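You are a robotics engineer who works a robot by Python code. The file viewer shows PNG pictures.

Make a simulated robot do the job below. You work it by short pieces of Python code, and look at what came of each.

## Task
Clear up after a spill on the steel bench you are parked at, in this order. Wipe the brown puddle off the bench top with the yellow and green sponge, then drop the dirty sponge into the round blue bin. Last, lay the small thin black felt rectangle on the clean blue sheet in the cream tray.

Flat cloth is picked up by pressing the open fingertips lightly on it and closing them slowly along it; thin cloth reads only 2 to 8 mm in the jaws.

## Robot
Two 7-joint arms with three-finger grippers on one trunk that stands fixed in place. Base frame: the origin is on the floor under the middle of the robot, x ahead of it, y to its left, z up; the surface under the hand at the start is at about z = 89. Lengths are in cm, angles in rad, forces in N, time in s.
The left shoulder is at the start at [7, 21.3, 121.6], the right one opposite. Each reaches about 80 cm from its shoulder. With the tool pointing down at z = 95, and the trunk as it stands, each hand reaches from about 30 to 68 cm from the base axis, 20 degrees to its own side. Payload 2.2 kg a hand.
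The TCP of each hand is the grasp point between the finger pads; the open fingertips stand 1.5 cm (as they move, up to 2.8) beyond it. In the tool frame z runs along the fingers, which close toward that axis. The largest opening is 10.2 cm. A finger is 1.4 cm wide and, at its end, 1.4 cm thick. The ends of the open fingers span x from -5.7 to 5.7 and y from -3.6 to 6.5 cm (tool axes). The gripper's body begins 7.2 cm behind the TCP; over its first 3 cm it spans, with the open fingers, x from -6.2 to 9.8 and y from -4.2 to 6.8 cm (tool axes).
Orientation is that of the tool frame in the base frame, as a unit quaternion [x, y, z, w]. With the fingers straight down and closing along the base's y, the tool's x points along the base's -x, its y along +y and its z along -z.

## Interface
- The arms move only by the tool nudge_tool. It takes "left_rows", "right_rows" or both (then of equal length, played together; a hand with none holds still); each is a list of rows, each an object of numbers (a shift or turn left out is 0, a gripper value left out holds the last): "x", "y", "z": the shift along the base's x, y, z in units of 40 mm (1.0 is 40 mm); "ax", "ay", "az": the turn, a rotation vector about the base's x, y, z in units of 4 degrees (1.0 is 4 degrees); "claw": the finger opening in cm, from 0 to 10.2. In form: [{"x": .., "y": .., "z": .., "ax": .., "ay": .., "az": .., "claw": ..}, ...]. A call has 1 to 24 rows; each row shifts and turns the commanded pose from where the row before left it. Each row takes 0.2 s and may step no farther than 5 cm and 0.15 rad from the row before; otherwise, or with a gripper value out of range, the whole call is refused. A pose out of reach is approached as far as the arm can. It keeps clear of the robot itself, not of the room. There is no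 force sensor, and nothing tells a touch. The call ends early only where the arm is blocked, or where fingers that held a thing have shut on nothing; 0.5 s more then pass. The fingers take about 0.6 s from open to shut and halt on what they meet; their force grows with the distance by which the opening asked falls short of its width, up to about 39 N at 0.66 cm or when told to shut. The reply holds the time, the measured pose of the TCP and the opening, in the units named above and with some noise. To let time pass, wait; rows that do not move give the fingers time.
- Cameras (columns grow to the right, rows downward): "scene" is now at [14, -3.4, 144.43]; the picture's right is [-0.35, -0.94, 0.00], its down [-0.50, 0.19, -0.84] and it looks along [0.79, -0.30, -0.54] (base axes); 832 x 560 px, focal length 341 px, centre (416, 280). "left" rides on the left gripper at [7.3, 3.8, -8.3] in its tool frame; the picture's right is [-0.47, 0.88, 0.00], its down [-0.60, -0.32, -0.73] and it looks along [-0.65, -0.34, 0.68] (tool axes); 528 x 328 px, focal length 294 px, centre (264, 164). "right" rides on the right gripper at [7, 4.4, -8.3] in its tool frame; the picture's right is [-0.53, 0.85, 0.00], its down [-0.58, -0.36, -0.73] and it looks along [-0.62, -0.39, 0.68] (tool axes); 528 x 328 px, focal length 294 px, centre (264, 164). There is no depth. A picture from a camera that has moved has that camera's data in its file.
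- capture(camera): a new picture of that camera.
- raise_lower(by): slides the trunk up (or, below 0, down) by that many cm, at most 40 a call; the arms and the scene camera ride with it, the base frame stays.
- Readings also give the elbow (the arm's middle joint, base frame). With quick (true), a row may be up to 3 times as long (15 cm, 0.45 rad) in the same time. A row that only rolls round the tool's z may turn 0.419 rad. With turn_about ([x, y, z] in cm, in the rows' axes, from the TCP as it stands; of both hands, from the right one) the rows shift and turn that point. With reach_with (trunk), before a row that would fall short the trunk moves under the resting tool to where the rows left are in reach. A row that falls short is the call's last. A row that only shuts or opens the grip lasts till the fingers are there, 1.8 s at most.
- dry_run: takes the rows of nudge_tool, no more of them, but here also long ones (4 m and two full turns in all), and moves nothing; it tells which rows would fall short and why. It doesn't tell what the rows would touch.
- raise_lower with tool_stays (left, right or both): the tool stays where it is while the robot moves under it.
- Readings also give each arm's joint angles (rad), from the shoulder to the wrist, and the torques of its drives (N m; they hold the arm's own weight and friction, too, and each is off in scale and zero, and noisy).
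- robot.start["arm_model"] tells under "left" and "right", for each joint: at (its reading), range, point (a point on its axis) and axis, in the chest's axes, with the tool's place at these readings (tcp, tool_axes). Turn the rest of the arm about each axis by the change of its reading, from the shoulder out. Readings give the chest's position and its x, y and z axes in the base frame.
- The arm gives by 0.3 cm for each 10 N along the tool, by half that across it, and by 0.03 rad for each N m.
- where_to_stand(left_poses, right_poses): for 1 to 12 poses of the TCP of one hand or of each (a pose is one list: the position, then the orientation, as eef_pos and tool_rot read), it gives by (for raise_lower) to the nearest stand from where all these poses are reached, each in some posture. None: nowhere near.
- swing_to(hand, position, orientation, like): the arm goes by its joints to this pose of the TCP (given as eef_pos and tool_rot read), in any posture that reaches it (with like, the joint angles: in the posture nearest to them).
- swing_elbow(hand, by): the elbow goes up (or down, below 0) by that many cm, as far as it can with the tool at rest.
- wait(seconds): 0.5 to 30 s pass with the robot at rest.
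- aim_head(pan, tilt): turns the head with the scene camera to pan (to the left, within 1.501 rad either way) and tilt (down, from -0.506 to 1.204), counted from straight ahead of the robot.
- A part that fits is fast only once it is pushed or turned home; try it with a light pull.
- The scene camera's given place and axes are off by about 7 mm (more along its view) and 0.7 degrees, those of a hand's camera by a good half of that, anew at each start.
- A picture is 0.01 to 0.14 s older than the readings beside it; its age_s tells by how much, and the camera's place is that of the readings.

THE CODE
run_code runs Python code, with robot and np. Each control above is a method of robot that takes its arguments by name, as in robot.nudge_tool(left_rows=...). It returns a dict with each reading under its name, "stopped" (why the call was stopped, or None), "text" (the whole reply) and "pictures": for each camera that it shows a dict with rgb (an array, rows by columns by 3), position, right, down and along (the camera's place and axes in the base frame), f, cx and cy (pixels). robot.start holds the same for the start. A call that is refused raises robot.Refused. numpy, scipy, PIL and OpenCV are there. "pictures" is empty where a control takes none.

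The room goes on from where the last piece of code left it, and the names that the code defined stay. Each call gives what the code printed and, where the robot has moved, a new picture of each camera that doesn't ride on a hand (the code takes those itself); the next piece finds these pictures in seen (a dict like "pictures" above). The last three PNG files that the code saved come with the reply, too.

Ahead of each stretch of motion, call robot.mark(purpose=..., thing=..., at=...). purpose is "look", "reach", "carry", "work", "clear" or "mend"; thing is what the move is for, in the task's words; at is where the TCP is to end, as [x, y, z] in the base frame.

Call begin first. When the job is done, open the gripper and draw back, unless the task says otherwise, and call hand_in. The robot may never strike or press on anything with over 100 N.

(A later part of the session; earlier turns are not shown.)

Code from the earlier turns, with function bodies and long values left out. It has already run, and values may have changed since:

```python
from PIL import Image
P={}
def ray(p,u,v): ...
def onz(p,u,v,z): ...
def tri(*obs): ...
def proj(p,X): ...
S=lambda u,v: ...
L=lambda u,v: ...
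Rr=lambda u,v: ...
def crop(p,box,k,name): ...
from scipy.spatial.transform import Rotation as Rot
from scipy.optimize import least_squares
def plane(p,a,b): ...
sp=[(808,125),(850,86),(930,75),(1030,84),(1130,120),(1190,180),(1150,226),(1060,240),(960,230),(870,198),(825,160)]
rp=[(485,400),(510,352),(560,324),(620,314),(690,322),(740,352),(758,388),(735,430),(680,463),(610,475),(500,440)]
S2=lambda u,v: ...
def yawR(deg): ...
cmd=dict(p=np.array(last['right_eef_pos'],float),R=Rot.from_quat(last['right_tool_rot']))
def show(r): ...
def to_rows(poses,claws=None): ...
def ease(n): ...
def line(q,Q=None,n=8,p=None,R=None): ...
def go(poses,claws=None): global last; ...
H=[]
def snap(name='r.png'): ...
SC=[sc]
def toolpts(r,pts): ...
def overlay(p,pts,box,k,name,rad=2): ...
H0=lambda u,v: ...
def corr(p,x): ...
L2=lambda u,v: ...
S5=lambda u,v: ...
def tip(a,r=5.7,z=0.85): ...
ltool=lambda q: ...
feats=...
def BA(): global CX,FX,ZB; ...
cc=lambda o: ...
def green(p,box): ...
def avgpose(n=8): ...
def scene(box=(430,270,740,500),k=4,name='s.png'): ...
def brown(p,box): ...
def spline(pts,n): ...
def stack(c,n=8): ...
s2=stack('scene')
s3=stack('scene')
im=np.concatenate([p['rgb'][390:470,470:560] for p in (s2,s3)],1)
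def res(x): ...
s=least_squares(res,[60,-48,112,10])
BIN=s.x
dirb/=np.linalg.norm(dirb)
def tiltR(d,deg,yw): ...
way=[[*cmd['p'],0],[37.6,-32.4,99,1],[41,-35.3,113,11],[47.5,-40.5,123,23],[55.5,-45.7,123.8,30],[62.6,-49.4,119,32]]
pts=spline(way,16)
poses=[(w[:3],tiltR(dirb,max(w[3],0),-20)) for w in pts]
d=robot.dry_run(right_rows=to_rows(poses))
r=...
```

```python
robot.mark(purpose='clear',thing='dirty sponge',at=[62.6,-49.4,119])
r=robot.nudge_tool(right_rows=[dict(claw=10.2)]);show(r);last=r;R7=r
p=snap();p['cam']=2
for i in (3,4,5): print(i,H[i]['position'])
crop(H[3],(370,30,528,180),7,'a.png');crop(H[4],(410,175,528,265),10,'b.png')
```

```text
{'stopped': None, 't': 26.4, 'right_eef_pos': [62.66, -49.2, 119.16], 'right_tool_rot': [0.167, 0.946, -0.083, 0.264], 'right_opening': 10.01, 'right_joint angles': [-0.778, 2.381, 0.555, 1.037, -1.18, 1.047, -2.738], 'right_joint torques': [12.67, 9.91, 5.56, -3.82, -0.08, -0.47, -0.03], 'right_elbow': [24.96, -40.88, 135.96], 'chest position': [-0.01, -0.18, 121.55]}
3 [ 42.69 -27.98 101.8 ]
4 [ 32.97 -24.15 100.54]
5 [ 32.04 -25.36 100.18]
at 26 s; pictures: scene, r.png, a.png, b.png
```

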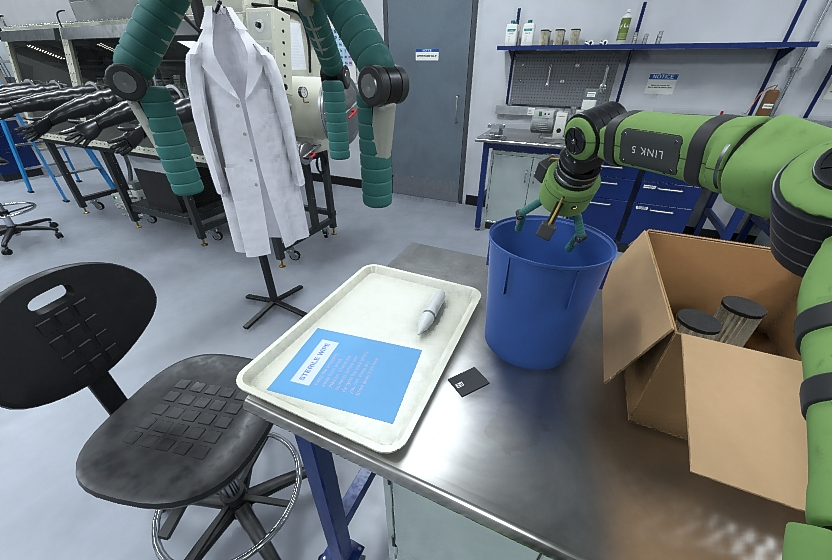

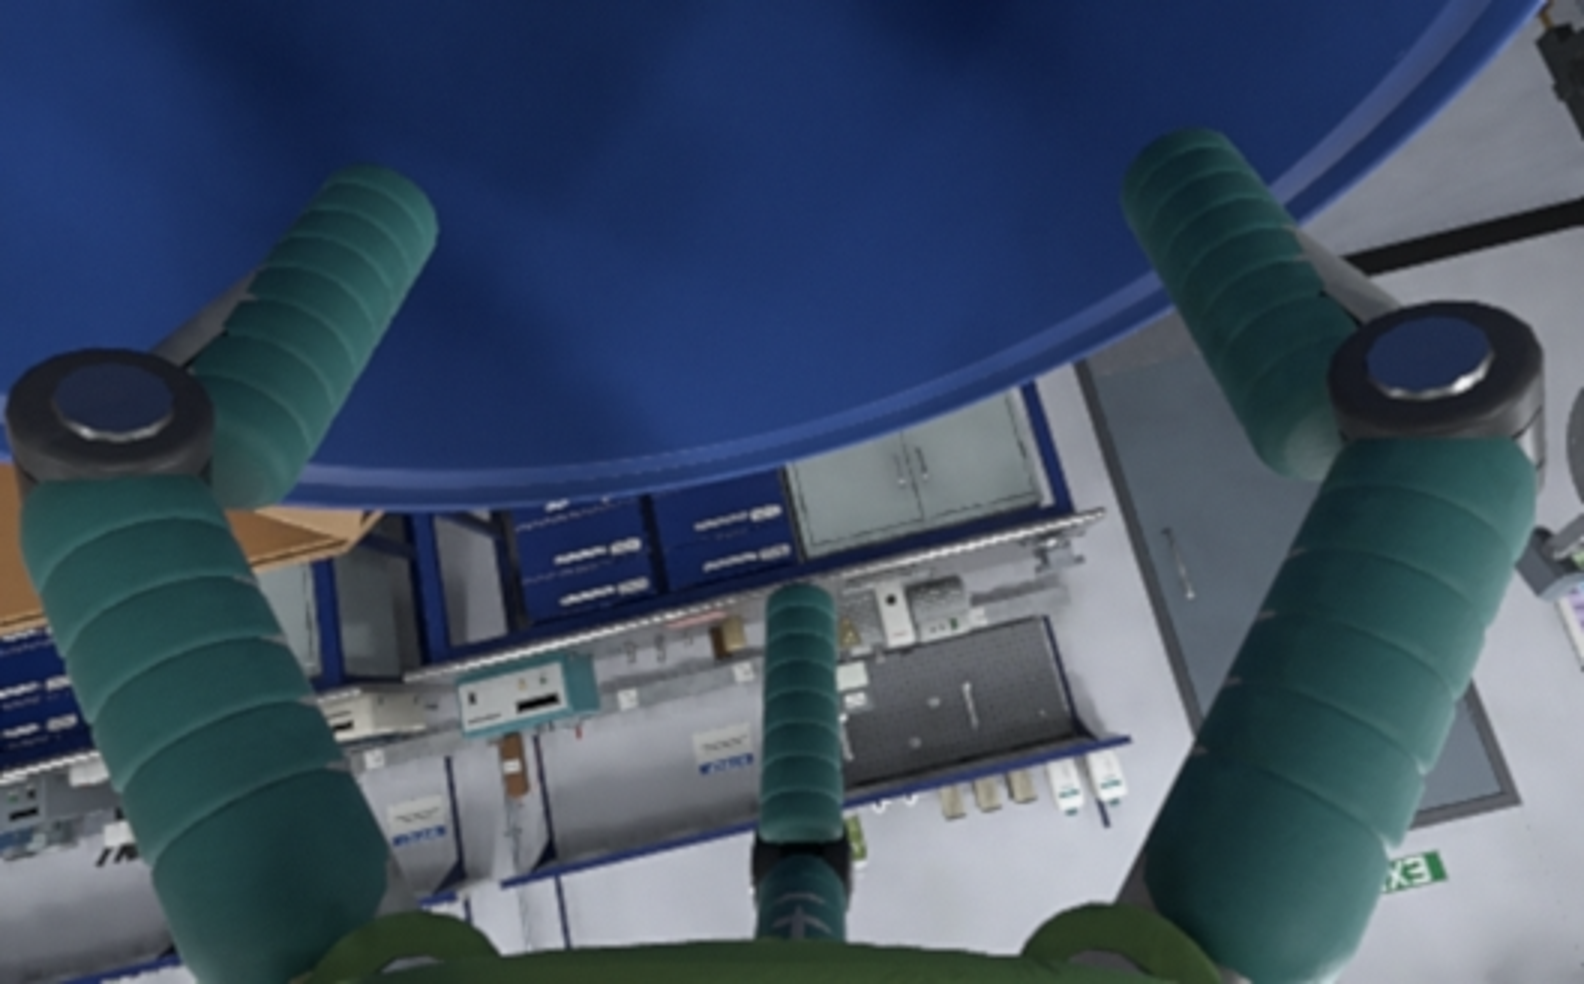

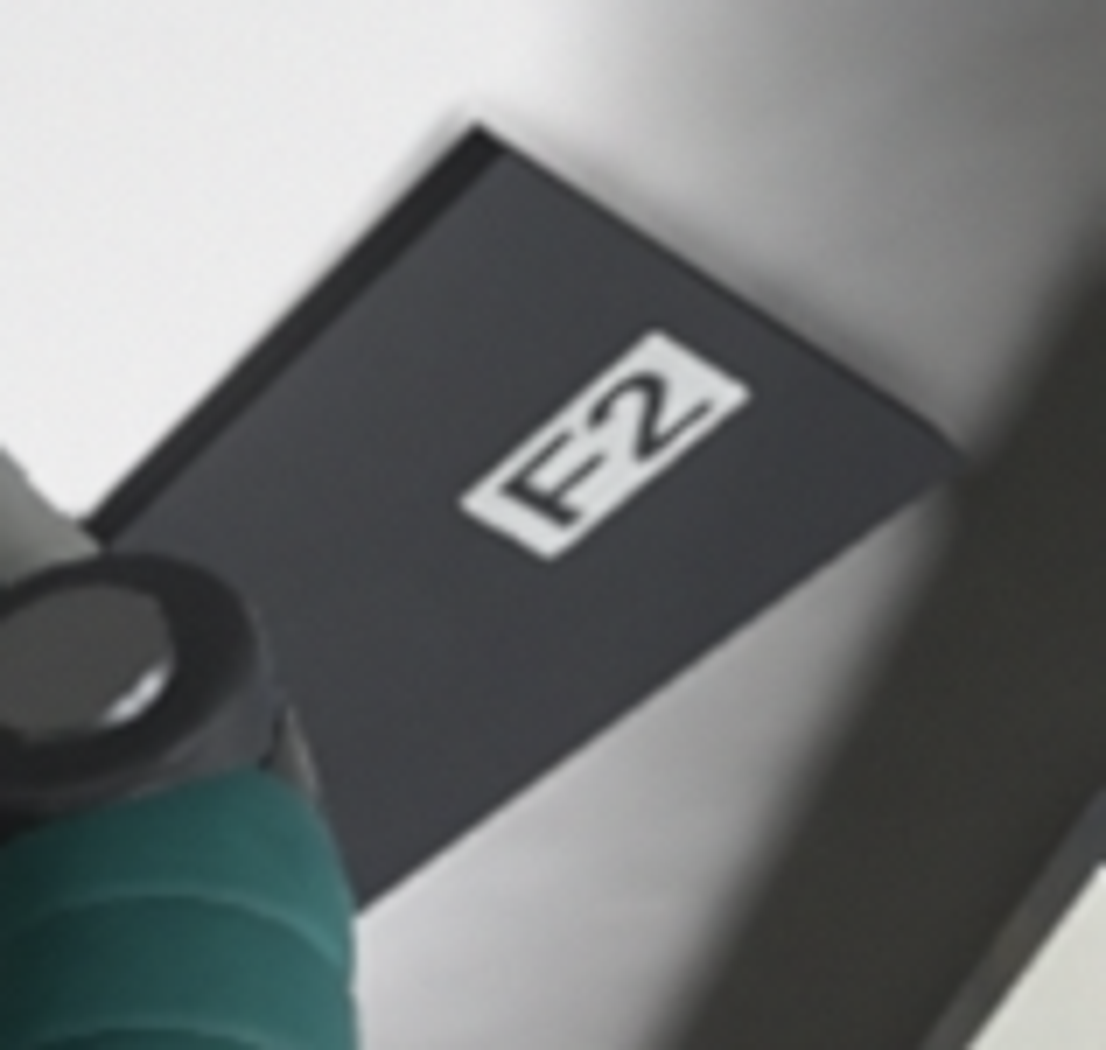

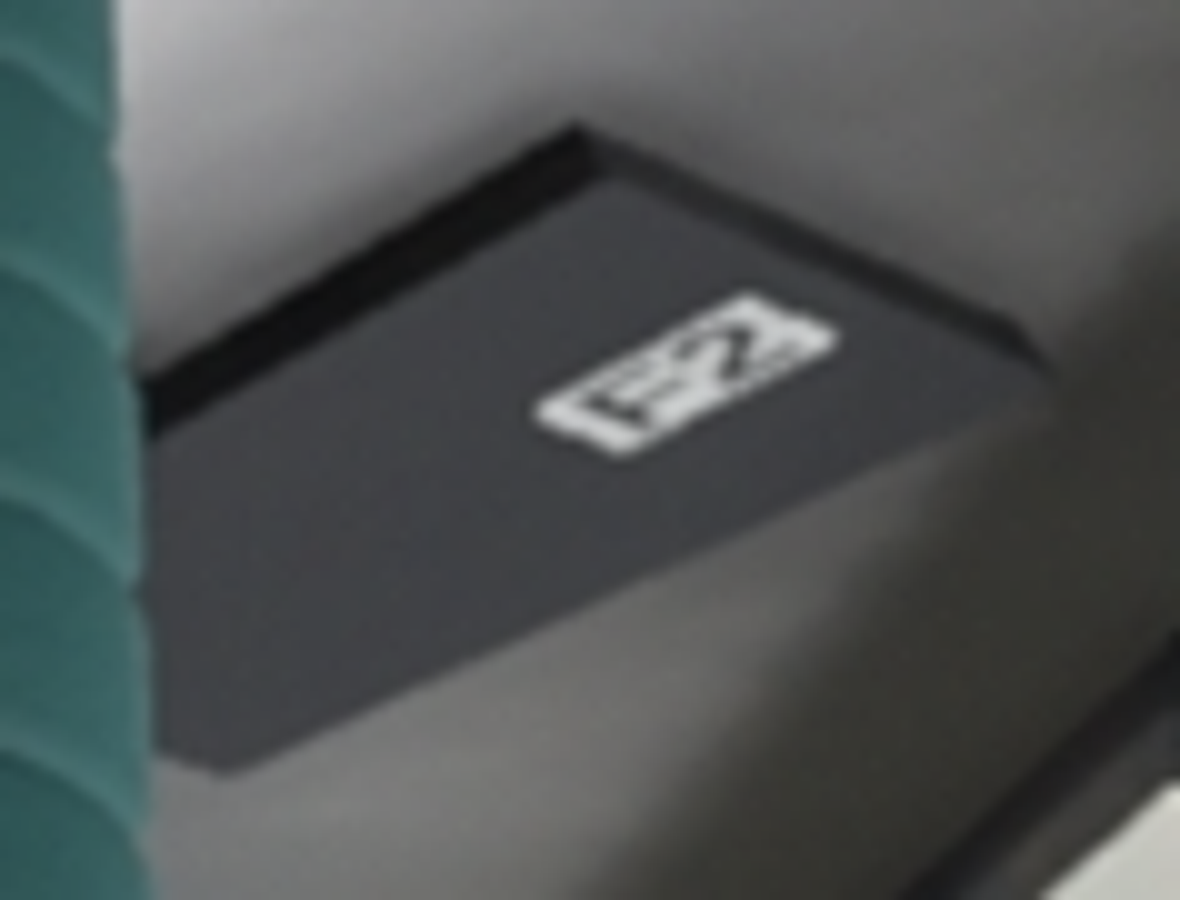

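```python
A3=lambda u,v:(H[3],370+u/7,30+v/7)
B4=lambda u,v:(H[4],410+u/10,175+v/10)
feats['felt_near']=([S2(197,277),L2(1197,557),A3(511,153),B4(614,171)],0.38)
feats['felt_nearb']=([S2(199,285),A3(476,120),B4(579,116)],0.0)
feats['felt_left']=([S2(107,176),L2(1300,660),A3(968,466),B4(1060,376)],0.38)
feats['felt_far']=([S2(268,100),L2(1153,762),Rr(717,130),B4(226,778)],0.38)
feats['felt_right']=([S2(360,196),L2(1048,663),Rr(693,97),H0(1483,163)],0.38)
feats['felt_l1']=([A3(657,328),B4(750,288)],0.39);feats['felt_l2']=([A3(753,392),B4(843,336)],0.39)
feats['felt_l3']=([A3(549,563),B4(620,461)],0.39);feats['felt_l4']=([A3(457,505),B4(527,413)],0.39)
BA()
fc=np.mean([FX[n] for n in ('felt_near','felt_left','felt_far','felt_right')],0)
dl=FX['felt_near']-FX['felt_right']+FX['felt_left']-FX['felt_far'];fa=np.degrees(np.arctan2(dl[1],dl[0]));print(fc,fa)
fy=fa-90-60
way=[[*cmd['p'],32,-20],[60.3,-44,122.3,27,-24],[57.3,-36,121.5,19,-31],[55.3,-30.3,113.5,9,-40],[55.7,-30.2,103,2,fy+2],[fc[0],fc[1],95,0,fy]]
pts=spline(way,13)
poses=[(w[:3],tiltR(dirb,max(w[3],0),w[4])) for w in pts]
claws=[None,9,8,7,6,5,4.0]+[None]*6
d=robot.dry_run(right_rows=to_rows(poses));print(d['text'])
if 'every row is in reach' in d['text']:
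    robot.mark(purpose='reach',thing='black felt rectangle',at=[float(fc[0]),float(fc[1]),92.1])
    r=go(poses,claws);R8=r
    p=stack('right');H.append(p);crop(p,(0,0,528,328),3,'r.png')
    scene((400,290,600,440),6);
```

```text
[[-0.404 -0.396  0.277  0.009  0.005 -0.005]
 [-0.137  0.191 -0.106  0.001 -0.004 -0.002]
 [ 0.392  0.561 -0.303 -0.001 -0.015  0.003]] ZB 89.0367924779186 0.15109375287658203 rms 0.4871614363746667 2.9915395674153724
felt_far [ 59.29 -34.29  89.42]
felt_right [ 54.34 -35.02  89.42]
felt_near [ 53.31 -28.14  89.41]
felt_left [ 58.25 -27.4   89.4 ]
boxb [ 37.64 -54.75  89.22]
lflap [ 42.21 -51.12  95.63]
boxtop [ 37.65 -54.77 110.74]
boxfar [ 66.78 -83.97 110.86]
sh1 [ 68.05 -25.37  89.43]
sh2 [ 52.25 -13.54  89.41]
sh3 [68.42  7.91 89.43]
sh4 [84.29 -4.02 89.45]
felt_nearb [ 53.21 -28.16  89.03]
felt_l1 [ 55.32 -28.21  89.42]
felt_l2 [ 56.36 -28.06  89.43]
felt_l3 [ 56.64 -29.73  89.45]
felt_l4 [ 55.59 -29.86  89.44]
[ 56.2967174  -31.2155405   89.41150064] 98.5180425663568
right hand would fall short: row 13 (row 13: joint 1, 2 at its end (1 is at the shoulder); short by 0.5 cm and 0.0 rad; another posture of the arm reaches the last pose; with reach_with the robot looks for a place from which the rows are in reach)
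at 27 s; pictures: scene
```

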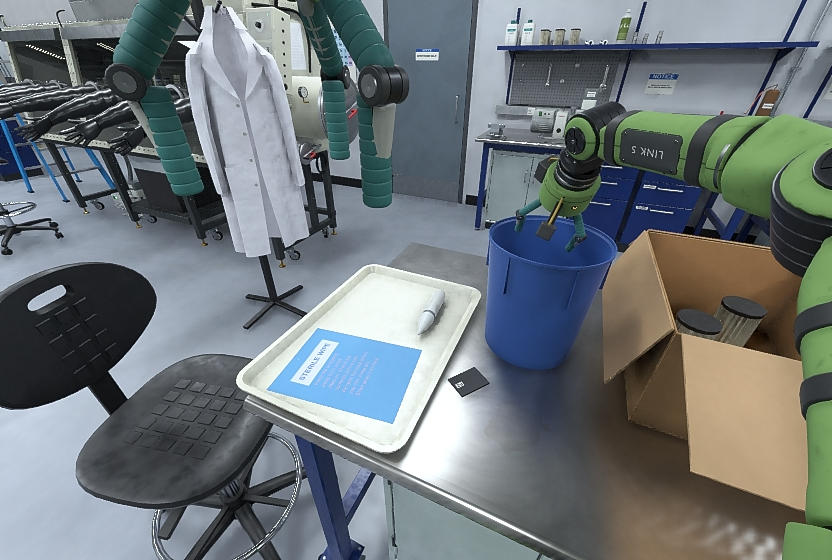

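```python
AM=robot.start['arm_model']['right'];LIM=np.array(AM['range']);CH=np.array([-0.01,-0.18,121.55])
def fk(q):
    R=np.eye(3);t=np.zeros(3);pts=[]
    for i in range(7):
        pt=np.array(AM['point'][i]);pts.append(R@pt+t+CH)
        Ri=Rot.from_rotvec(np.array(AM['axis'][i])*(q[i]-AM['at'][i])).as_matrix()
        t=R@(pt-Ri@pt)+t;R=R@Ri
    return R@np.array(AM['tcp'])+t+CH,Rot.from_matrix(R@np.array(AM['tool_axes']).T),pts
def ik(p,Q,q0,w=.05):
    def f(q):
        a,b,_=fk(q);return np.r_[a-p,20*(b*Q.inv()).as_rotvec(),w*(q-q0)]
    s=least_squares(f,np.clip(q0,LIM[:,0]+.03,LIM[:,1]-.03),bounds=(LIM[:,0]+.02,LIM[:,1]-.02));return s.x,np.linalg.norm(s.fun[:6])
qn=np.array(last['right_joint angles']);print(fk(qn)[0],fk(qn)[1].as_quat())
for nm,p_,Q_ in (('felt',[56.3,-31.2,92.1],yawR(fy)),('sheet',[62,-12,92.6],yawR(fy+15))):
    for q3 in (-2.3,-1.8,-1.3):
        q,e=ik(np.array(p_),Q_,np.array([1.5,.7,q3,1.1,-1,1.3,-1.8]));print(nm,q.round(2),round(e,2),fk(q)[2][3].round(1))
def sim(qa,qb):
    pa=fk(qa)[0];pb=fk(qb)[0];out=[]
    for s in np.linspace(0,1,9):
        p,Q,pts=fk(qa+(qb-qa)*s);u=np.clip((p-pa)@(pb-pa)/((pb-pa)@(pb-pa)),0,1)
        print('  ',p.round(0),Q.apply([0,0,1]).round(2),'elbow',pts[3].round(0),'dev',np.linalg.norm(p-pa-u*(pb-pa)).round(1))
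for A,tA in (([55,-43,127],30),([46,-38,127],20)):
    qa,e=ik(np.array(A,float),tiltR(dirb,tA,-25),qn);print('A',A,qa.round(2),round(e,2))
    for q3 in (-2.2,-1.5):
        qb,e=ik(np.array([53,-29,124.]),tiltR(dirb,15,-40),np.array([2,.6,q3,1.2,-1,1.3,-2]));print(' B',qb.round(2),round(e,2));sim(qa,qb)
print(robot.where_to_stand(right_poses=[[56.3,-31.2,92.1,*yawR(fy).as_quat()],[62,-12,92.6,*yawR(fy+15).as_quat()]])['text'])
```

```text
[ 62.68384014 -49.29277359 119.02648165] [ 0.1665879   0.94660289 -0.08264158  0.26336632]
felt [ 1.76  0.68 -2.24  1.22 -1.21  1.12 -1.84] 0.0 [ 31.7 -38.7 124.6]
felt [ 1.63  0.74 -1.97  1.22 -1.4   1.25 -1.8 ] 0.0 [ 31.1 -39.9 121.8]
felt [ 1.47  0.77 -1.69  1.22 -1.57  1.37 -1.79] 0.0 [ 30.5 -40.5 118.9]
sheet [ 1.63  0.12 -2.17  0.72 -1.07  1.24 -2.01] 0.0 [ 37.3 -22.6 121.6]
sheet [ 1.56  0.15 -1.96  0.72 -1.27  1.31 -1.97] 0.0 [ 37.2 -23.4 120.2]
sheet [ 1.49  0.17 -1.75  0.72 -1.48  1.39 -1.96] 0.0 [ 37.1 -23.8 118.7]
A [55, -43, 127] [-0.4   2.37  0.49  1.39 -1.2   1.25 -2.46] 0.0
 B [ 2.48  0.69 -2.21  1.44 -1.15  1.55 -1.89] 0.0
   [ 55. -43. 127.] [ 0.44 -0.23 -0.87] elbow [ 18. -42. 141.] dev 0.0
   [ 47. -55. 126.] [ 0.44 -0.21 -0.88] elbow [ 11. -46. 138.] dev 14.6
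   [ 41. -60. 120.] [ 0.44 -0.05 -0.9 ] elbow [  6. -50. 133.] dev 22.6
   [ 42. -57. 112.] [ 0.43  0.18 -0.89] elbow [  7. -51. 126.] dev 24.4
   [ 46. -50. 108.] [ 0.37  0.38 -0.85] elbow [ 11. -52. 121.] dev 22.2
   [ 50. -40. 108.] [ 0.26  0.48 -0.84] elbow [ 17. -50. 121.] dev 18.3
   [ 53. -32. 111.] [ 0.17  0.42 -0.89] elbow [ 23. -47. 125.] dev 13.0
   [ 54. -28. 117.] [ 0.16  0.2  -0.97] elbow [ 25. -44. 132.] dev 7.4
   [ 53. -29. 124.] [ 0.23 -0.12 -0.97] elbow [ 24. -39. 140.] dev 0.0
 B [ 2.23  0.78 -1.8   1.44 -1.38  1.75 -1.83] 0.0
   [ 55. -43. 127.] [ 0.44 -0.23 -0.87] elbow [ 18. -42. 141.] dev 0.0
   [ 47. -54. 127.] [ 0.43 -0.23 -0.87] elbow [ 11. -46. 139.] dev 13.8
   [ 41. -60. 122.] [ 0.41 -0.11 -0.9 ] elbow [  7. -49. 133.] dev 22.0
   [ 40. -59. 115.] [ 0.4   0.08 -0.91] elbow [  6. -51. 127.] dev 24.6
   [ 43. -53. 110.] [ 0.35  0.26 -0.9 ] elbow [ 10. -52. 122.] dev 22.9
   [ 48. -45. 109.] [ 0.27  0.37 -0.89] elbow [ 15. -51. 121.] dev 19.1
   [ 51. -38. 112.] [ 0.19  0.34 -0.92] elbow [ 21. -48. 123.] dev 13.7
   [ 53. -32. 117.] [ 0.17  0.17 -0.97] elbow [ 25. -45. 128.] dev 7.3
   [ 53. -29. 124.] [ 0.23 -0.12 -0.97] elbow [ 26. -41. 135.] dev 0.0
A [46, -38, 127] [-0.17  2.32  0.45  1.66 -1.08  1.44 -2.33] 0.0
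 B [ 2.48  0.69 -2.21  1.44 -1.15  1.55 -1.89] 0.0
   [ 46. -38. 127.] [ 0.3  -0.16 -0.94] elbow [ 13. -43. 142.] dev 0.0
   [ 41. -47. 126.] [ 0.34 -0.05 -0.94] elbow [  7. -47. 138.] dev 10.5
   [ 39. -51. 120.] [ 0.37  0.14 -0.92] elbow [  5. -50. 131.] dev 16.1
   [ 41. -49. 115.] [ 0.36  0.33 -0.87] elbow [  7. -52. 125.] dev 17.5
   [ 45. -43. 111.] [ 0.3   0.48 -0.83] elbow [ 11. -51. 122.] dev 16.7
   [ 49. -36. 111.] [ 0.19  0.52 -0.83] elbow [ 18. -50. 122.] dev 14.6
   [ 51. -30. 113.] [ 0.12  0.42 -0.9 ] elbow [ 23. -47. 126.] dev 10.8
   [ 53. -27. 117.] [ 0.14  0.19 -0.97] elbow [ 25. -43. 132.] dev 6.8
   [ 53. -29. 124.] [ 0.23 -0.12 -0.97] elbow [ 24. -39. 140.] dev 0.0
 B [ 2.23  0.78 -1.8   1.44 -1.38  1.75 -1.83] 0.0
   [ 46. -38. 127.] [ 0.3  -0.16 -0.94] elbow [ 13. -43. 142.] dev 0.0
   [ 42. -47. 126.] [ 0.34 -0.08 -0.94] elbow [  8. -47. 138.] dev 10.1
   [ 39. -51. 122.] [ 0.36  0.06 -0.93] elbow [  5. -50. 132.] dev 16.0
   [ 40. -51. 117.] [ 0.35  0.22 -0.91] elbow [  6. -51. 126.] dev 18.0
   [ 43. -47. 113.] [ 0.3   0.35 -0.89] elbow [ 10. -52. 122.] dev 17.1
   [ 47. -41. 112.] [ 0.23  0.4  -0.89] elbow [ 16. -50. 121.] dev 15.1
   [ 50. -35. 114.] [ 0.16  0.34 -0.93] elbow [ 21. -48. 123.] dev 11.4
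   [ 52. -31. 118.] [ 0.16  0.16 -0.97] elbow [ 25. -45. 128.] dev 6.3
   [ 53. -29. 124.] [ 0.23 -0.12 -0.97] elbow [ 26. -41. 135.] dev 0.0
by: None
at 27 s; pictures: scene
```

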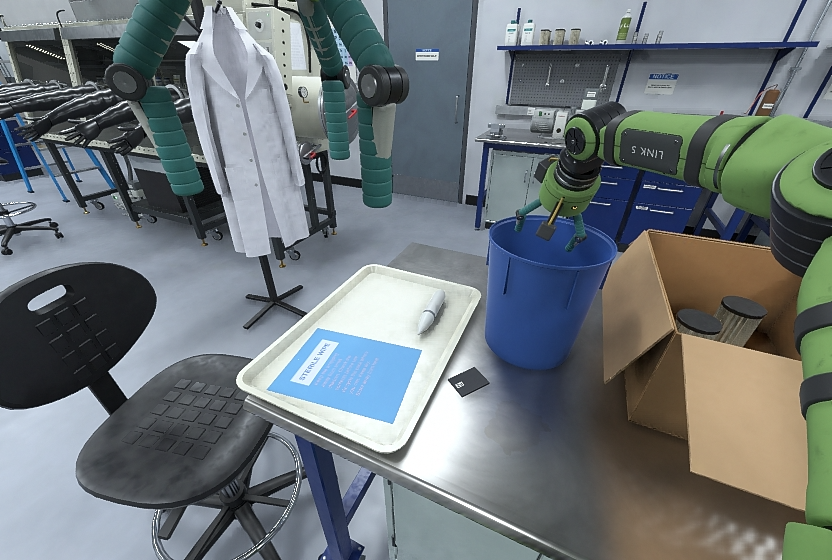

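```python
def wts(p_,Q_): return robot.where_to_stand(right_poses=[[float(v) for v in (*p_,*Q_.as_quat())]])['text']
print('felt',wts([56.3,-31.2,92.1],yawR(fy)))
for p_ in ([62,-12,92.6],[60,-12.5,92.6],[58,-13,92.6],[65,-11,92.6]):
    print(p_,[wts(p_,tiltR([1,.15,0],t,fy+15)) for t in (0,6,12,20)])
def segd(p,a,b):
    u=np.clip((p-a)@(b-a)/((b-a)@(b-a)),0,1);return np.linalg.norm(p-a-u*(b-a))
BT=np.array([37.6,-54.8,111]);nb=np.array([.705,.71]);tb=np.array([.71,-.705])
def clear(p):
    rr=np.linalg.norm(p[:2]-BIN[:2])-(12.3-max(0,115.6-p[2])*.11)
    db=np.hypot(max(rr,0),max(p[2]-115.8,0))
    n_=(p[:2]-BT[:2])@nb;t_=(p[:2]-BT[:2])@tb
    dx=np.linalg.norm([max(n_,0),max(-20-t_,0),max(p[2]-111-min(t_,0)*.3,0)])
    return min(db,dx,segd(p,BT,FX['lflap']))
def evalsw(qa,qb):
    pa=fk(qa)[0];pb=fk(qb)[0];ps=[];c=99
    for s in np.linspace(0,1,15):
        p,Q,pts=fk(qa+(qb-qa)*s);ps.append(p)
        for t,rad in (([0,0,1],3),([0,0,-9.5],6.3),([7.5,4.7,-8.5],2.5),([0,0,-21],4.5)): c=min(c,clear(p+Q.apply(t))-rad)
        c=min(c,clear(pts[3])-6,clear((pts[3]+pts[5])/2)-4)
    ps=np.array(ps)
    return np.linalg.norm(np.diff(ps,axis=0),axis=1).sum(),max(segd(p,pa,pb) for p in ps),min(pa[2],pb[2])-ps[:,2].min(),c
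import itertools,time
t0=time.time()
As=[];Bs=[]
for A in itertools.product((42,47,52),(-42,-36,-30),(123,128,133)):
    for t in (15,30):
        q,e=ik(np.array(A,float),tiltR(dirb,t,-30),qn)
        if e<.1: As.append((A,t,q))
for B in itertools.product((50,55),(-30,-25),(103,110,117)):
    for q3 in (-1.9,-1.0):
        q,e=ik(np.array(B,float),tiltR(dirb,5,-48),np.array([2+(-1.9-q3)*.5,.7,q3,1.2,-1.4,1.5,-1.9]))
        if e<.1: Bs.append((B,q3,q))
out=[]
for (A,t,qa),(B,q3,qb) in itertools.product(As,Bs):
    Ln,dev,sink,c=evalsw(qa,qb)
    tot=Ln+np.linalg.norm(cmd['p']-A)+np.linalg.norm(np.array(B)-[56.3,-31.2,95])
    if dev<18 and sink<4 and c>5: out.append((round(tot,1),A,t,B,q3,round(dev,1),round(sink,1),round(c,1)))
out.sort()
for o in out[:25]: print(*o)
print(time.time()-t0)
```

```text
felt by: -10.0
[62, -12, 92.6] ['by: None', 'by: -10.0', 'by: -10.0', 'by: -10.0']
[60, -12.5, 92.6] ['by: -10.0', 'by: -10.0', 'by: -10.0', 'by: -10.0']
[58, -13, 92.6] ['by: -10.0', 'by: -10.0', 'by: -10.0', 'by: 0.0']
[65, -11, 92.6] ['by: None', 'by: None', 'by: -10.0', 'by: -10.0']
73.8 (42, -36, 123) 30 (50, -30, 103) -1.9 12.0 1.1 5.5
77.1 (42, -36, 123) 30 (50, -25, 103) -1.9 11.9 0.9 6.2
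77.9 (42, -36, 123) 30 (50, -25, 103) -1.0 13.1 0.4 5.2
80.3 (42, -42, 123) 30 (50, -25, 110) -1.9 11.7 3.8 5.0
80.7 (42, -36, 123) 30 (50, -25, 110) -1.9 11.6 2.7 6.0
80.8 (42, -36, 123) 30 (50, -25, 110) -1.0 12.5 2.1 5.0
82.2 (42, -30, 123) 30 (50, -30, 103) -1.9 15.0 0.9 5.7
84.0 (42, -36, 128) 30 (50, -25, 103) -1.9 14.2 0.5 5.2
84.8 (42, -30, 123) 30 (50, -25, 103) -1.9 14.9 0.8 6.5
85.7 (42, -36, 123) 15 (50, -25, 110) -1.9 13.8 3.5 5.2
86.2 (42, -30, 123) 30 (50, -25, 103) -1.0 16.3 0.3 5.2
86.5 (42, -30, 123) 30 (50, -30, 110) -1.9 15.1 2.6 5.1
87.1 (42, -36, 128) 30 (50, -25, 110) -1.9 14.1 1.9 5.2
88.4 (42, -30, 123) 30 (50, -25, 110) -1.9 14.5 2.4 6.2
89.3 (42, -30, 123) 30 (50, -25, 110) -1.0 15.8 1.8 5.3
90.3 (42, -36, 128) 30 (50, -30, 117) -1.0 15.1 3.9 5.1
91.8 (42, -30, 128) 30 (50, -25, 103) -1.9 17.2 0.5 5.5
92.5 (42, -30, 123) 15 (50, -25, 110) -1.9 16.3 3.0 5.5
94.8 (42, -30, 128) 30 (50, -25, 110) -1.9 17.0 1.6 5.6
101.5 (42, -30, 128) 30 (50, -25, 117) -1.0 17.9 3.6 6.0
102.1 (42, -36, 133) 30 (50, -25, 117) -1.9 17.3 3.9 5.2
12.068422555923462
at 27 s; pictures: scene
```

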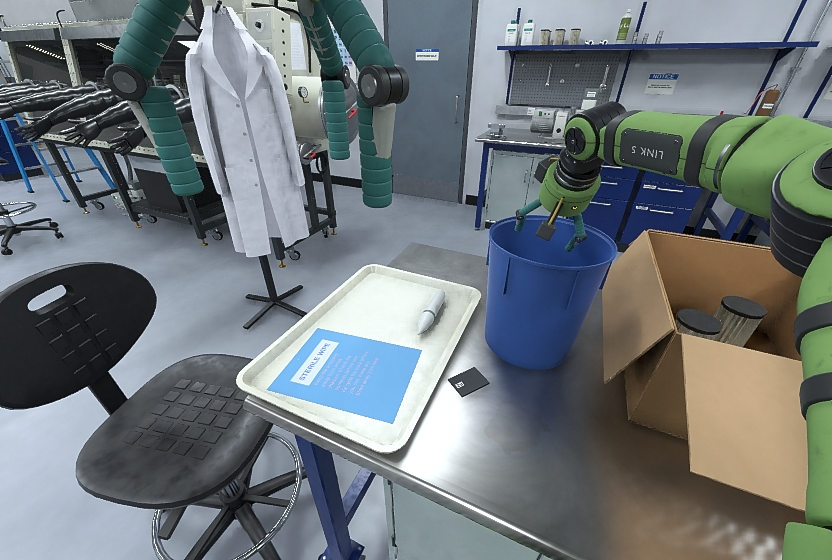

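```python
for p_,Q_ in (([56.3,-31.2,92.0],yawR(fy)),([62,-12,92.6],yawR(fy+15)),([61,-12.5,92.6],yawR(fy+15)),([63,-12,92.6],tiltR([1,.15,0],8,fy+15))):
    print(p_,robot.dry_run(right_rows=to_rows([(p_,Q_)]))['text'])
way=[[*cmd['p'],32,-20],[59.5,-47.5,122.3,32,-22],[52,-42.3,124,31,-26],[42,-35.5,123,30,-30]]
pts=spline(way,8)
poses=[(w[:3],tiltR(dirb,max(w[3],0),w[4])) for w in pts]
d=robot.dry_run(right_rows=to_rows(poses));print(d['text'])
if 'every row is in reach' in d['text']:
    robot.mark(purpose='clear',thing='round blue bin',at=[42,-35.5,123])
    r=go(poses,[None,9,8,7,6,5,4.0,None]);R8=r
    qa=np.array(r['right_joint angles'])
    for B in ((50,-28,105),(52,-28,103),(54,-29,101),(50,-26,110)):
        for q3 in (-2.2,-1.9):
            qb,e=ik(np.array(B,float),tiltR(dirb,3,-49),np.array([2+(-1.9-q3)*.5,.7,q3,1.2,-1.4,1.5,-1.9]))
            print(B,qb.round(2),round(e,2),np.round(evalsw(qa,qb),1))
```

```text
[56.3, -31.2, 92.0] right hand would fall short: row 1 (row 1: joint 1, 2 at its end (1 is at the shoulder); short by 3.1 cm and 0.07 rad; another posture of the arm reaches the last pose; with reach_with the robot looks for a place from which the rows are in reach)
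[62, -12, 92.6] right hand would fall short: row 1 (row 1: joint 1, 2 at its end (1 is at the shoulder); short by 20.5 cm and 0.279 rad; another posture of the arm reaches the last pose; with reach_with the robot looks for a place from which the rows are in reach)
[61, -12.5, 92.6] right hand would fall short: row 1 (row 1: joint 1, 2 at its end (1 is at the shoulder); short by 19.2 cm and 0.262 rad; another posture of the arm reaches the last pose; with reach_with the robot looks for a place from which the rows are in reach)
[63, -12, 92.6] right hand would fall short: row 1 (row 1: joint 1, 2 at its end (1 is at the shoulder); short by 18.4 cm and 0.209 rad; another posture of the arm reaches the last pose; with reach_with the robot looks for a place from which the rows are in reach)
every row is in reach
{'stopped': None, 't': 28.9, 'right_eef_pos': [42.03, -35.34, 122.98], 'right_tool_rot': [0.252, 0.932, -0.056, 0.253], 'right_opening': 3.82, 'right_joint angles': [0.044, 2.192, 0.363, 2.108, -1.321, 1.335, -1.916], 'right_joint torques': [5.23, 11.61, 6.45, -4.04, -0.35, -0.17, -0.11], 'right_elbow': [8.57, -45.44, 140.27], 'chest position': [-0.02, -0.18, 121.53]}
cmd [ 42.  -35.5 123. ] err [ 0.03  0.16 -0.02] [ 0.   -0.06 -0.25]
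(50, -28, 105) [ 2.12  0.86 -2.18  1.7  -1.29  1.34 -1.58] 0.0 [39.1 10.9  1.7  6.2]
(50, -28, 105) [ 1.97  0.91 -1.96  1.7  -1.39  1.45 -1.56] 0.0 [37.6 11.6  1.3  5.7]
(52, -28, 103) [ 2.04  0.81 -2.18  1.6  -1.3   1.3  -1.62] 0.0 [41.6 11.3  1.8  5.3]
(52, -28, 103) [ 1.91  0.86 -1.97  1.6  -1.4   1.41 -1.6 ] 0.0 [40.2 12.   1.4  4.7]
(54, -29, 101) [ 1.97  0.78 -2.18  1.49 -1.3   1.27 -1.69] 0.0 [44.1 11.7  2.   4.2]
(54, -29, 101) [ 1.85  0.83 -1.98  1.49 -1.41  1.37 -1.67] 0.0 [42.7 12.5  1.5  3.4]
(50, -26, 110) [ 2.19  0.81 -2.14  1.66 -1.21  1.43 -1.57] 0.0 [38.5 11.   3.   6.2]
(50, -26, 110) [ 2.05  0.86 -1.92  1.66 -1.31  1.54 -1.53] 0.0 [37.2 11.5  2.7  5.8]
at 29 s; pictures: scene
```

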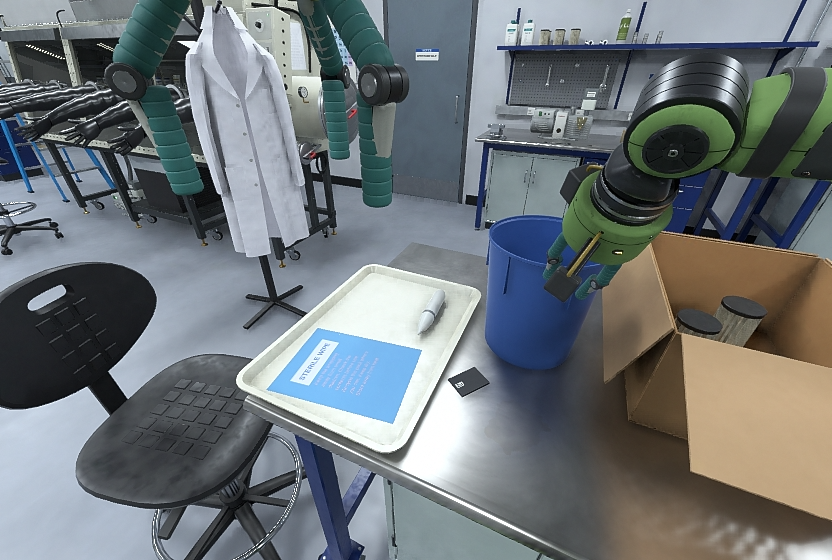

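```python
B=[50,-28,105];QB=tiltR(dirb,3,-49)
qb,e=ik(np.array(B,float),QB,np.array([2.12,.86,-2.18,1.7,-1.29,1.34,-1.58]))
sim(qa,qb)
robot.mark(purpose='reach',thing='black felt rectangle',at=B)
try:
    r=robot.swing_to(hand='right',position=B,orientation=[float(v) for v in QB.as_quat()],like=[float(v) for v in qb])
    print(r['text']);last=r
    cmd['p']=np.array(B,float);cmd['R']=QB
    p=stack('right');H.append(p);crop(p,(0,0,528,328),3,'r.png')
except robot.Refused as ex_: print('refused',ex_)
```

```text
[ 42. -36. 123.] [ 0.45 -0.23 -0.86] elbow [  9. -45. 140.] dev 0.0
   [ 41. -41. 120.] [ 0.42 -0.12 -0.9 ] elbow [  6. -49. 135.] dev 6.5
   [ 40. -43. 116.] [ 0.4   0.04 -0.92] elbow [  5. -51. 130.] dev 10.3
   [ 41. -41. 111.] [ 0.36  0.21 -0.91] elbow [  7. -52. 125.] dev 10.7
   [ 44. -37. 107.] [ 0.28  0.34 -0.9 ] elbow [ 11. -52. 121.] dev 8.4
   [ 46. -32. 105.] [ 0.18  0.4  -0.9 ] elbow [ 16. -50. 120.] dev 5.1
   [ 47. -27. 103.] [ 0.09  0.35 -0.93] elbow [ 21. -49. 122.] dev 3.3
   [ 48. -26. 103.] [ 0.04  0.21 -0.98] elbow [ 24. -46. 126.] dev 3.1
   [ 50. -28. 105.] [ 0.05 -0.02 -1.  ] elbow [ 26. -43. 131.] dev 0.0
t: 33.6
left_eef_pos: [34.72, -4.15, 140.48]
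left_tool_rot: [-0.001, 1.0, -0.001, 0.0]
left_opening: 9.99
left_joint angles: [2.651, -0.079, -1.822, 0.869, -0.506, 2.009, -2.08]
left_joint torques: [10.66, 9.01, 3.03, -3.86, 0.03, 0.02, -0.03]
left_elbow: [21.55, 15.9, 147.83]
right_eef_pos: [50.09, -28.09, 104.97]
right_tool_rot: [0.414, 0.91, -0.002, 0.026]
right_opening: 3.82
right_joint angles: [2.072, 0.881, -2.122, 1.695, -1.326, 1.372, -1.58]
right_joint torques: [12.37, -3.64, 7.57, -2.09, 0.03, -0.04, -0.03]
right_elbow: [26.06, -43.17, 130.45]
trunk travel left (down, up): [-75.3, 18.7]
chest position: [0.02, 0.04, 121.67]
chest axes: [[1.0, 0.0, -0.0001], [0.0, 1.0, 0.0], [0.0001, 0.0, 1.0]]
head pan, tilt: [-0.361, 0.567]
at 34 s; pictures: scene, r.png
```

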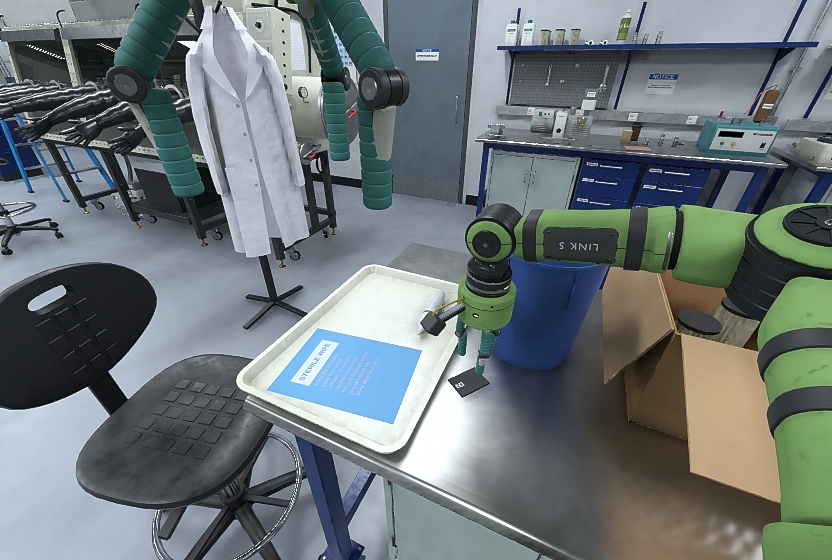

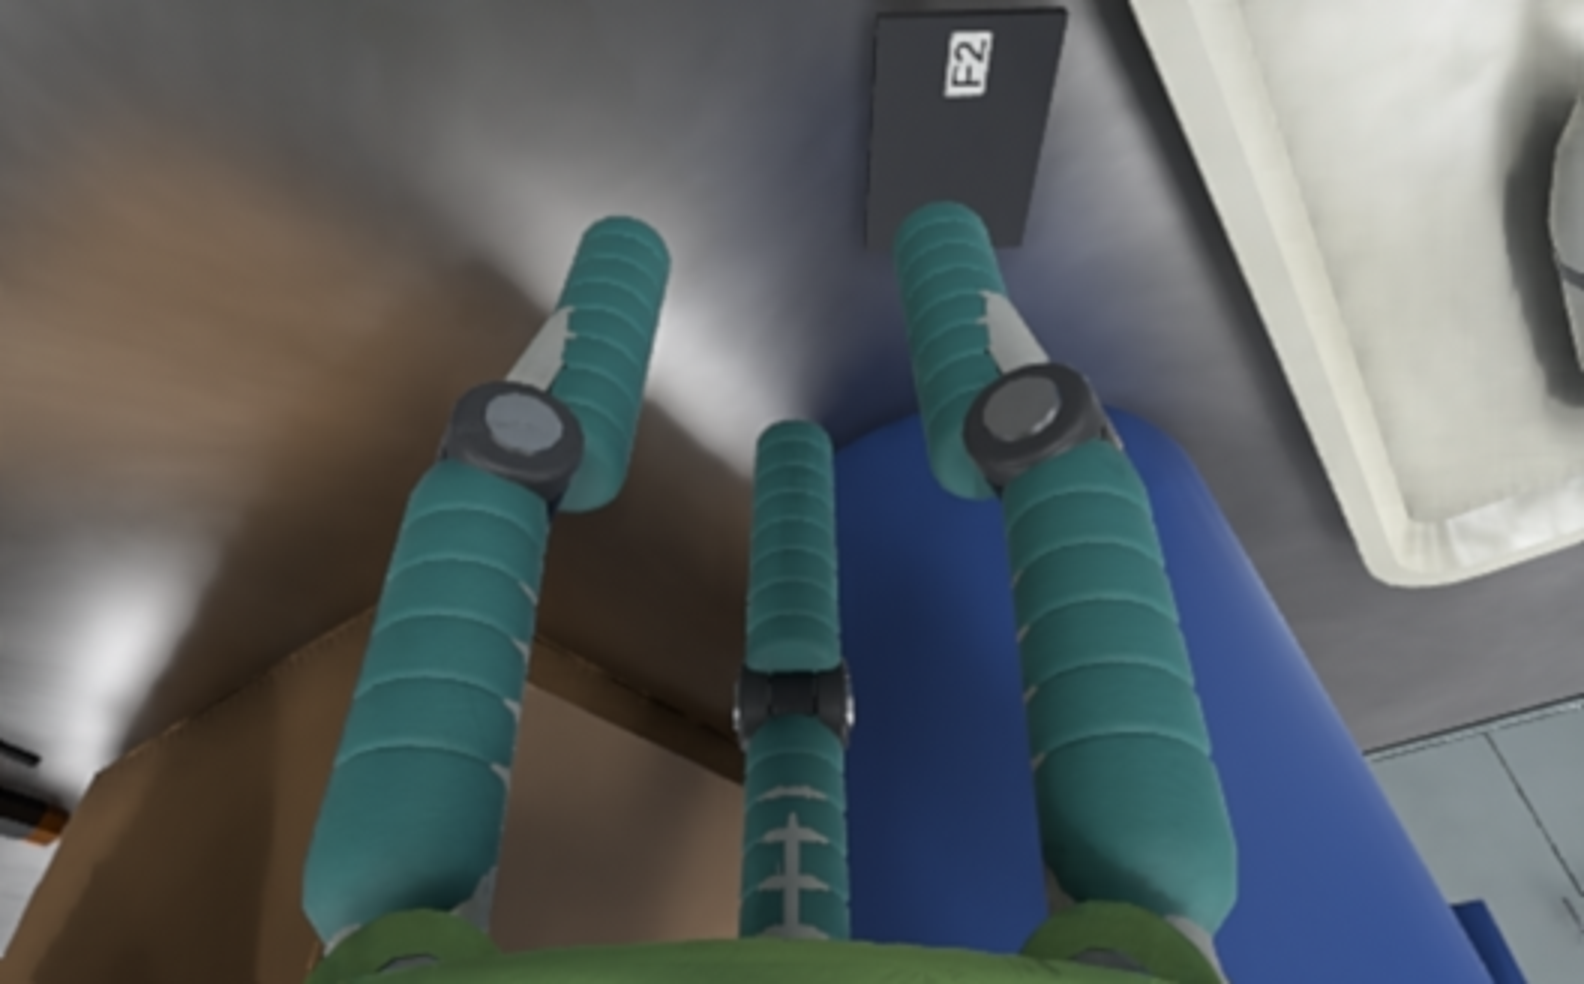

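```python
i8=len(H)-1
H8=lambda u,v:(H[i8],u/3,v/3)
for n,uv in dict(felt_near=(877,17),felt_left=(1068,13),felt_far=(1021,247),felt_right=(864,247)).items():
    print(n,onz(*cc(H8(*uv)),89.41).round(2),FX[n].round(2));feats[n][0].append(H8(*uv))
ul=np.array([np.cos(np.radians(fa)),np.sin(np.radians(fa))])
g=fc[:2]+0.5*ul
robot.mark(purpose='reach',thing='black felt rectangle',at=[float(g[0]),float(g[1]),92.1])
way=[[*cmd['p'],3,-49],[54.3,-29.9,99.5,1,fy+.8],[*g,93.2,0,fy]]
poses=[(w[:3],tiltR(dirb,max(w[3],0),w[4])) for w in spline(way,7)]
d=robot.dry_run(right_rows=to_rows(poses+[([*g,91.9],yawR(fy)),([*g,98],yawR(fy)),([62,-12,98],yawR(fy+15)),([62,-12,92.5],yawR(fy+15))]));print(d['text'])
r=go(poses);R9=r
p=stack('right');H.append(p);crop(p,(130,0,400,220),6,'r.png')
print(p['position'])
scene((400,290,600,440),6);
```

```text
felt_near [ 52.99 -28.24  89.41] [ 53.31 -28.14  89.41]
felt_left [ 57.91 -27.5   89.41] [ 58.25 -27.4   89.4 ]
felt_far [ 59.06 -34.44  89.41] [ 59.29 -34.29  89.42]
felt_right [ 54.05 -35.04  89.41] [ 54.34 -35.02  89.42]
every row is in reach
{'stopped': None, 't': 35.5, 'right_eef_pos': [56.09, -30.66, 93.28], 'right_tool_rot': [0.433, 0.901, -0.001, 0.001], 'right_opening': 3.82, 'right_joint angles': [1.723, 0.723, -2.105, 1.25, -1.314, 1.203, -1.794], 'right_joint torques': [13.89, -0.88, 6.57, -2.04, 0.09, -0.08, -0.03], 'right_elbow': [31.17, -39.63, 123.83], 'chest position': [0.01, 0.04, 121.67]}
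cmd [ 56.22 -30.72  93.2 ] err [-0.13  0.06  0.08] [-0.15 -0.05  0.15]
[ 55.09 -22.32 101.54]
at 35 s; pictures: scene, r.png, s.png
```

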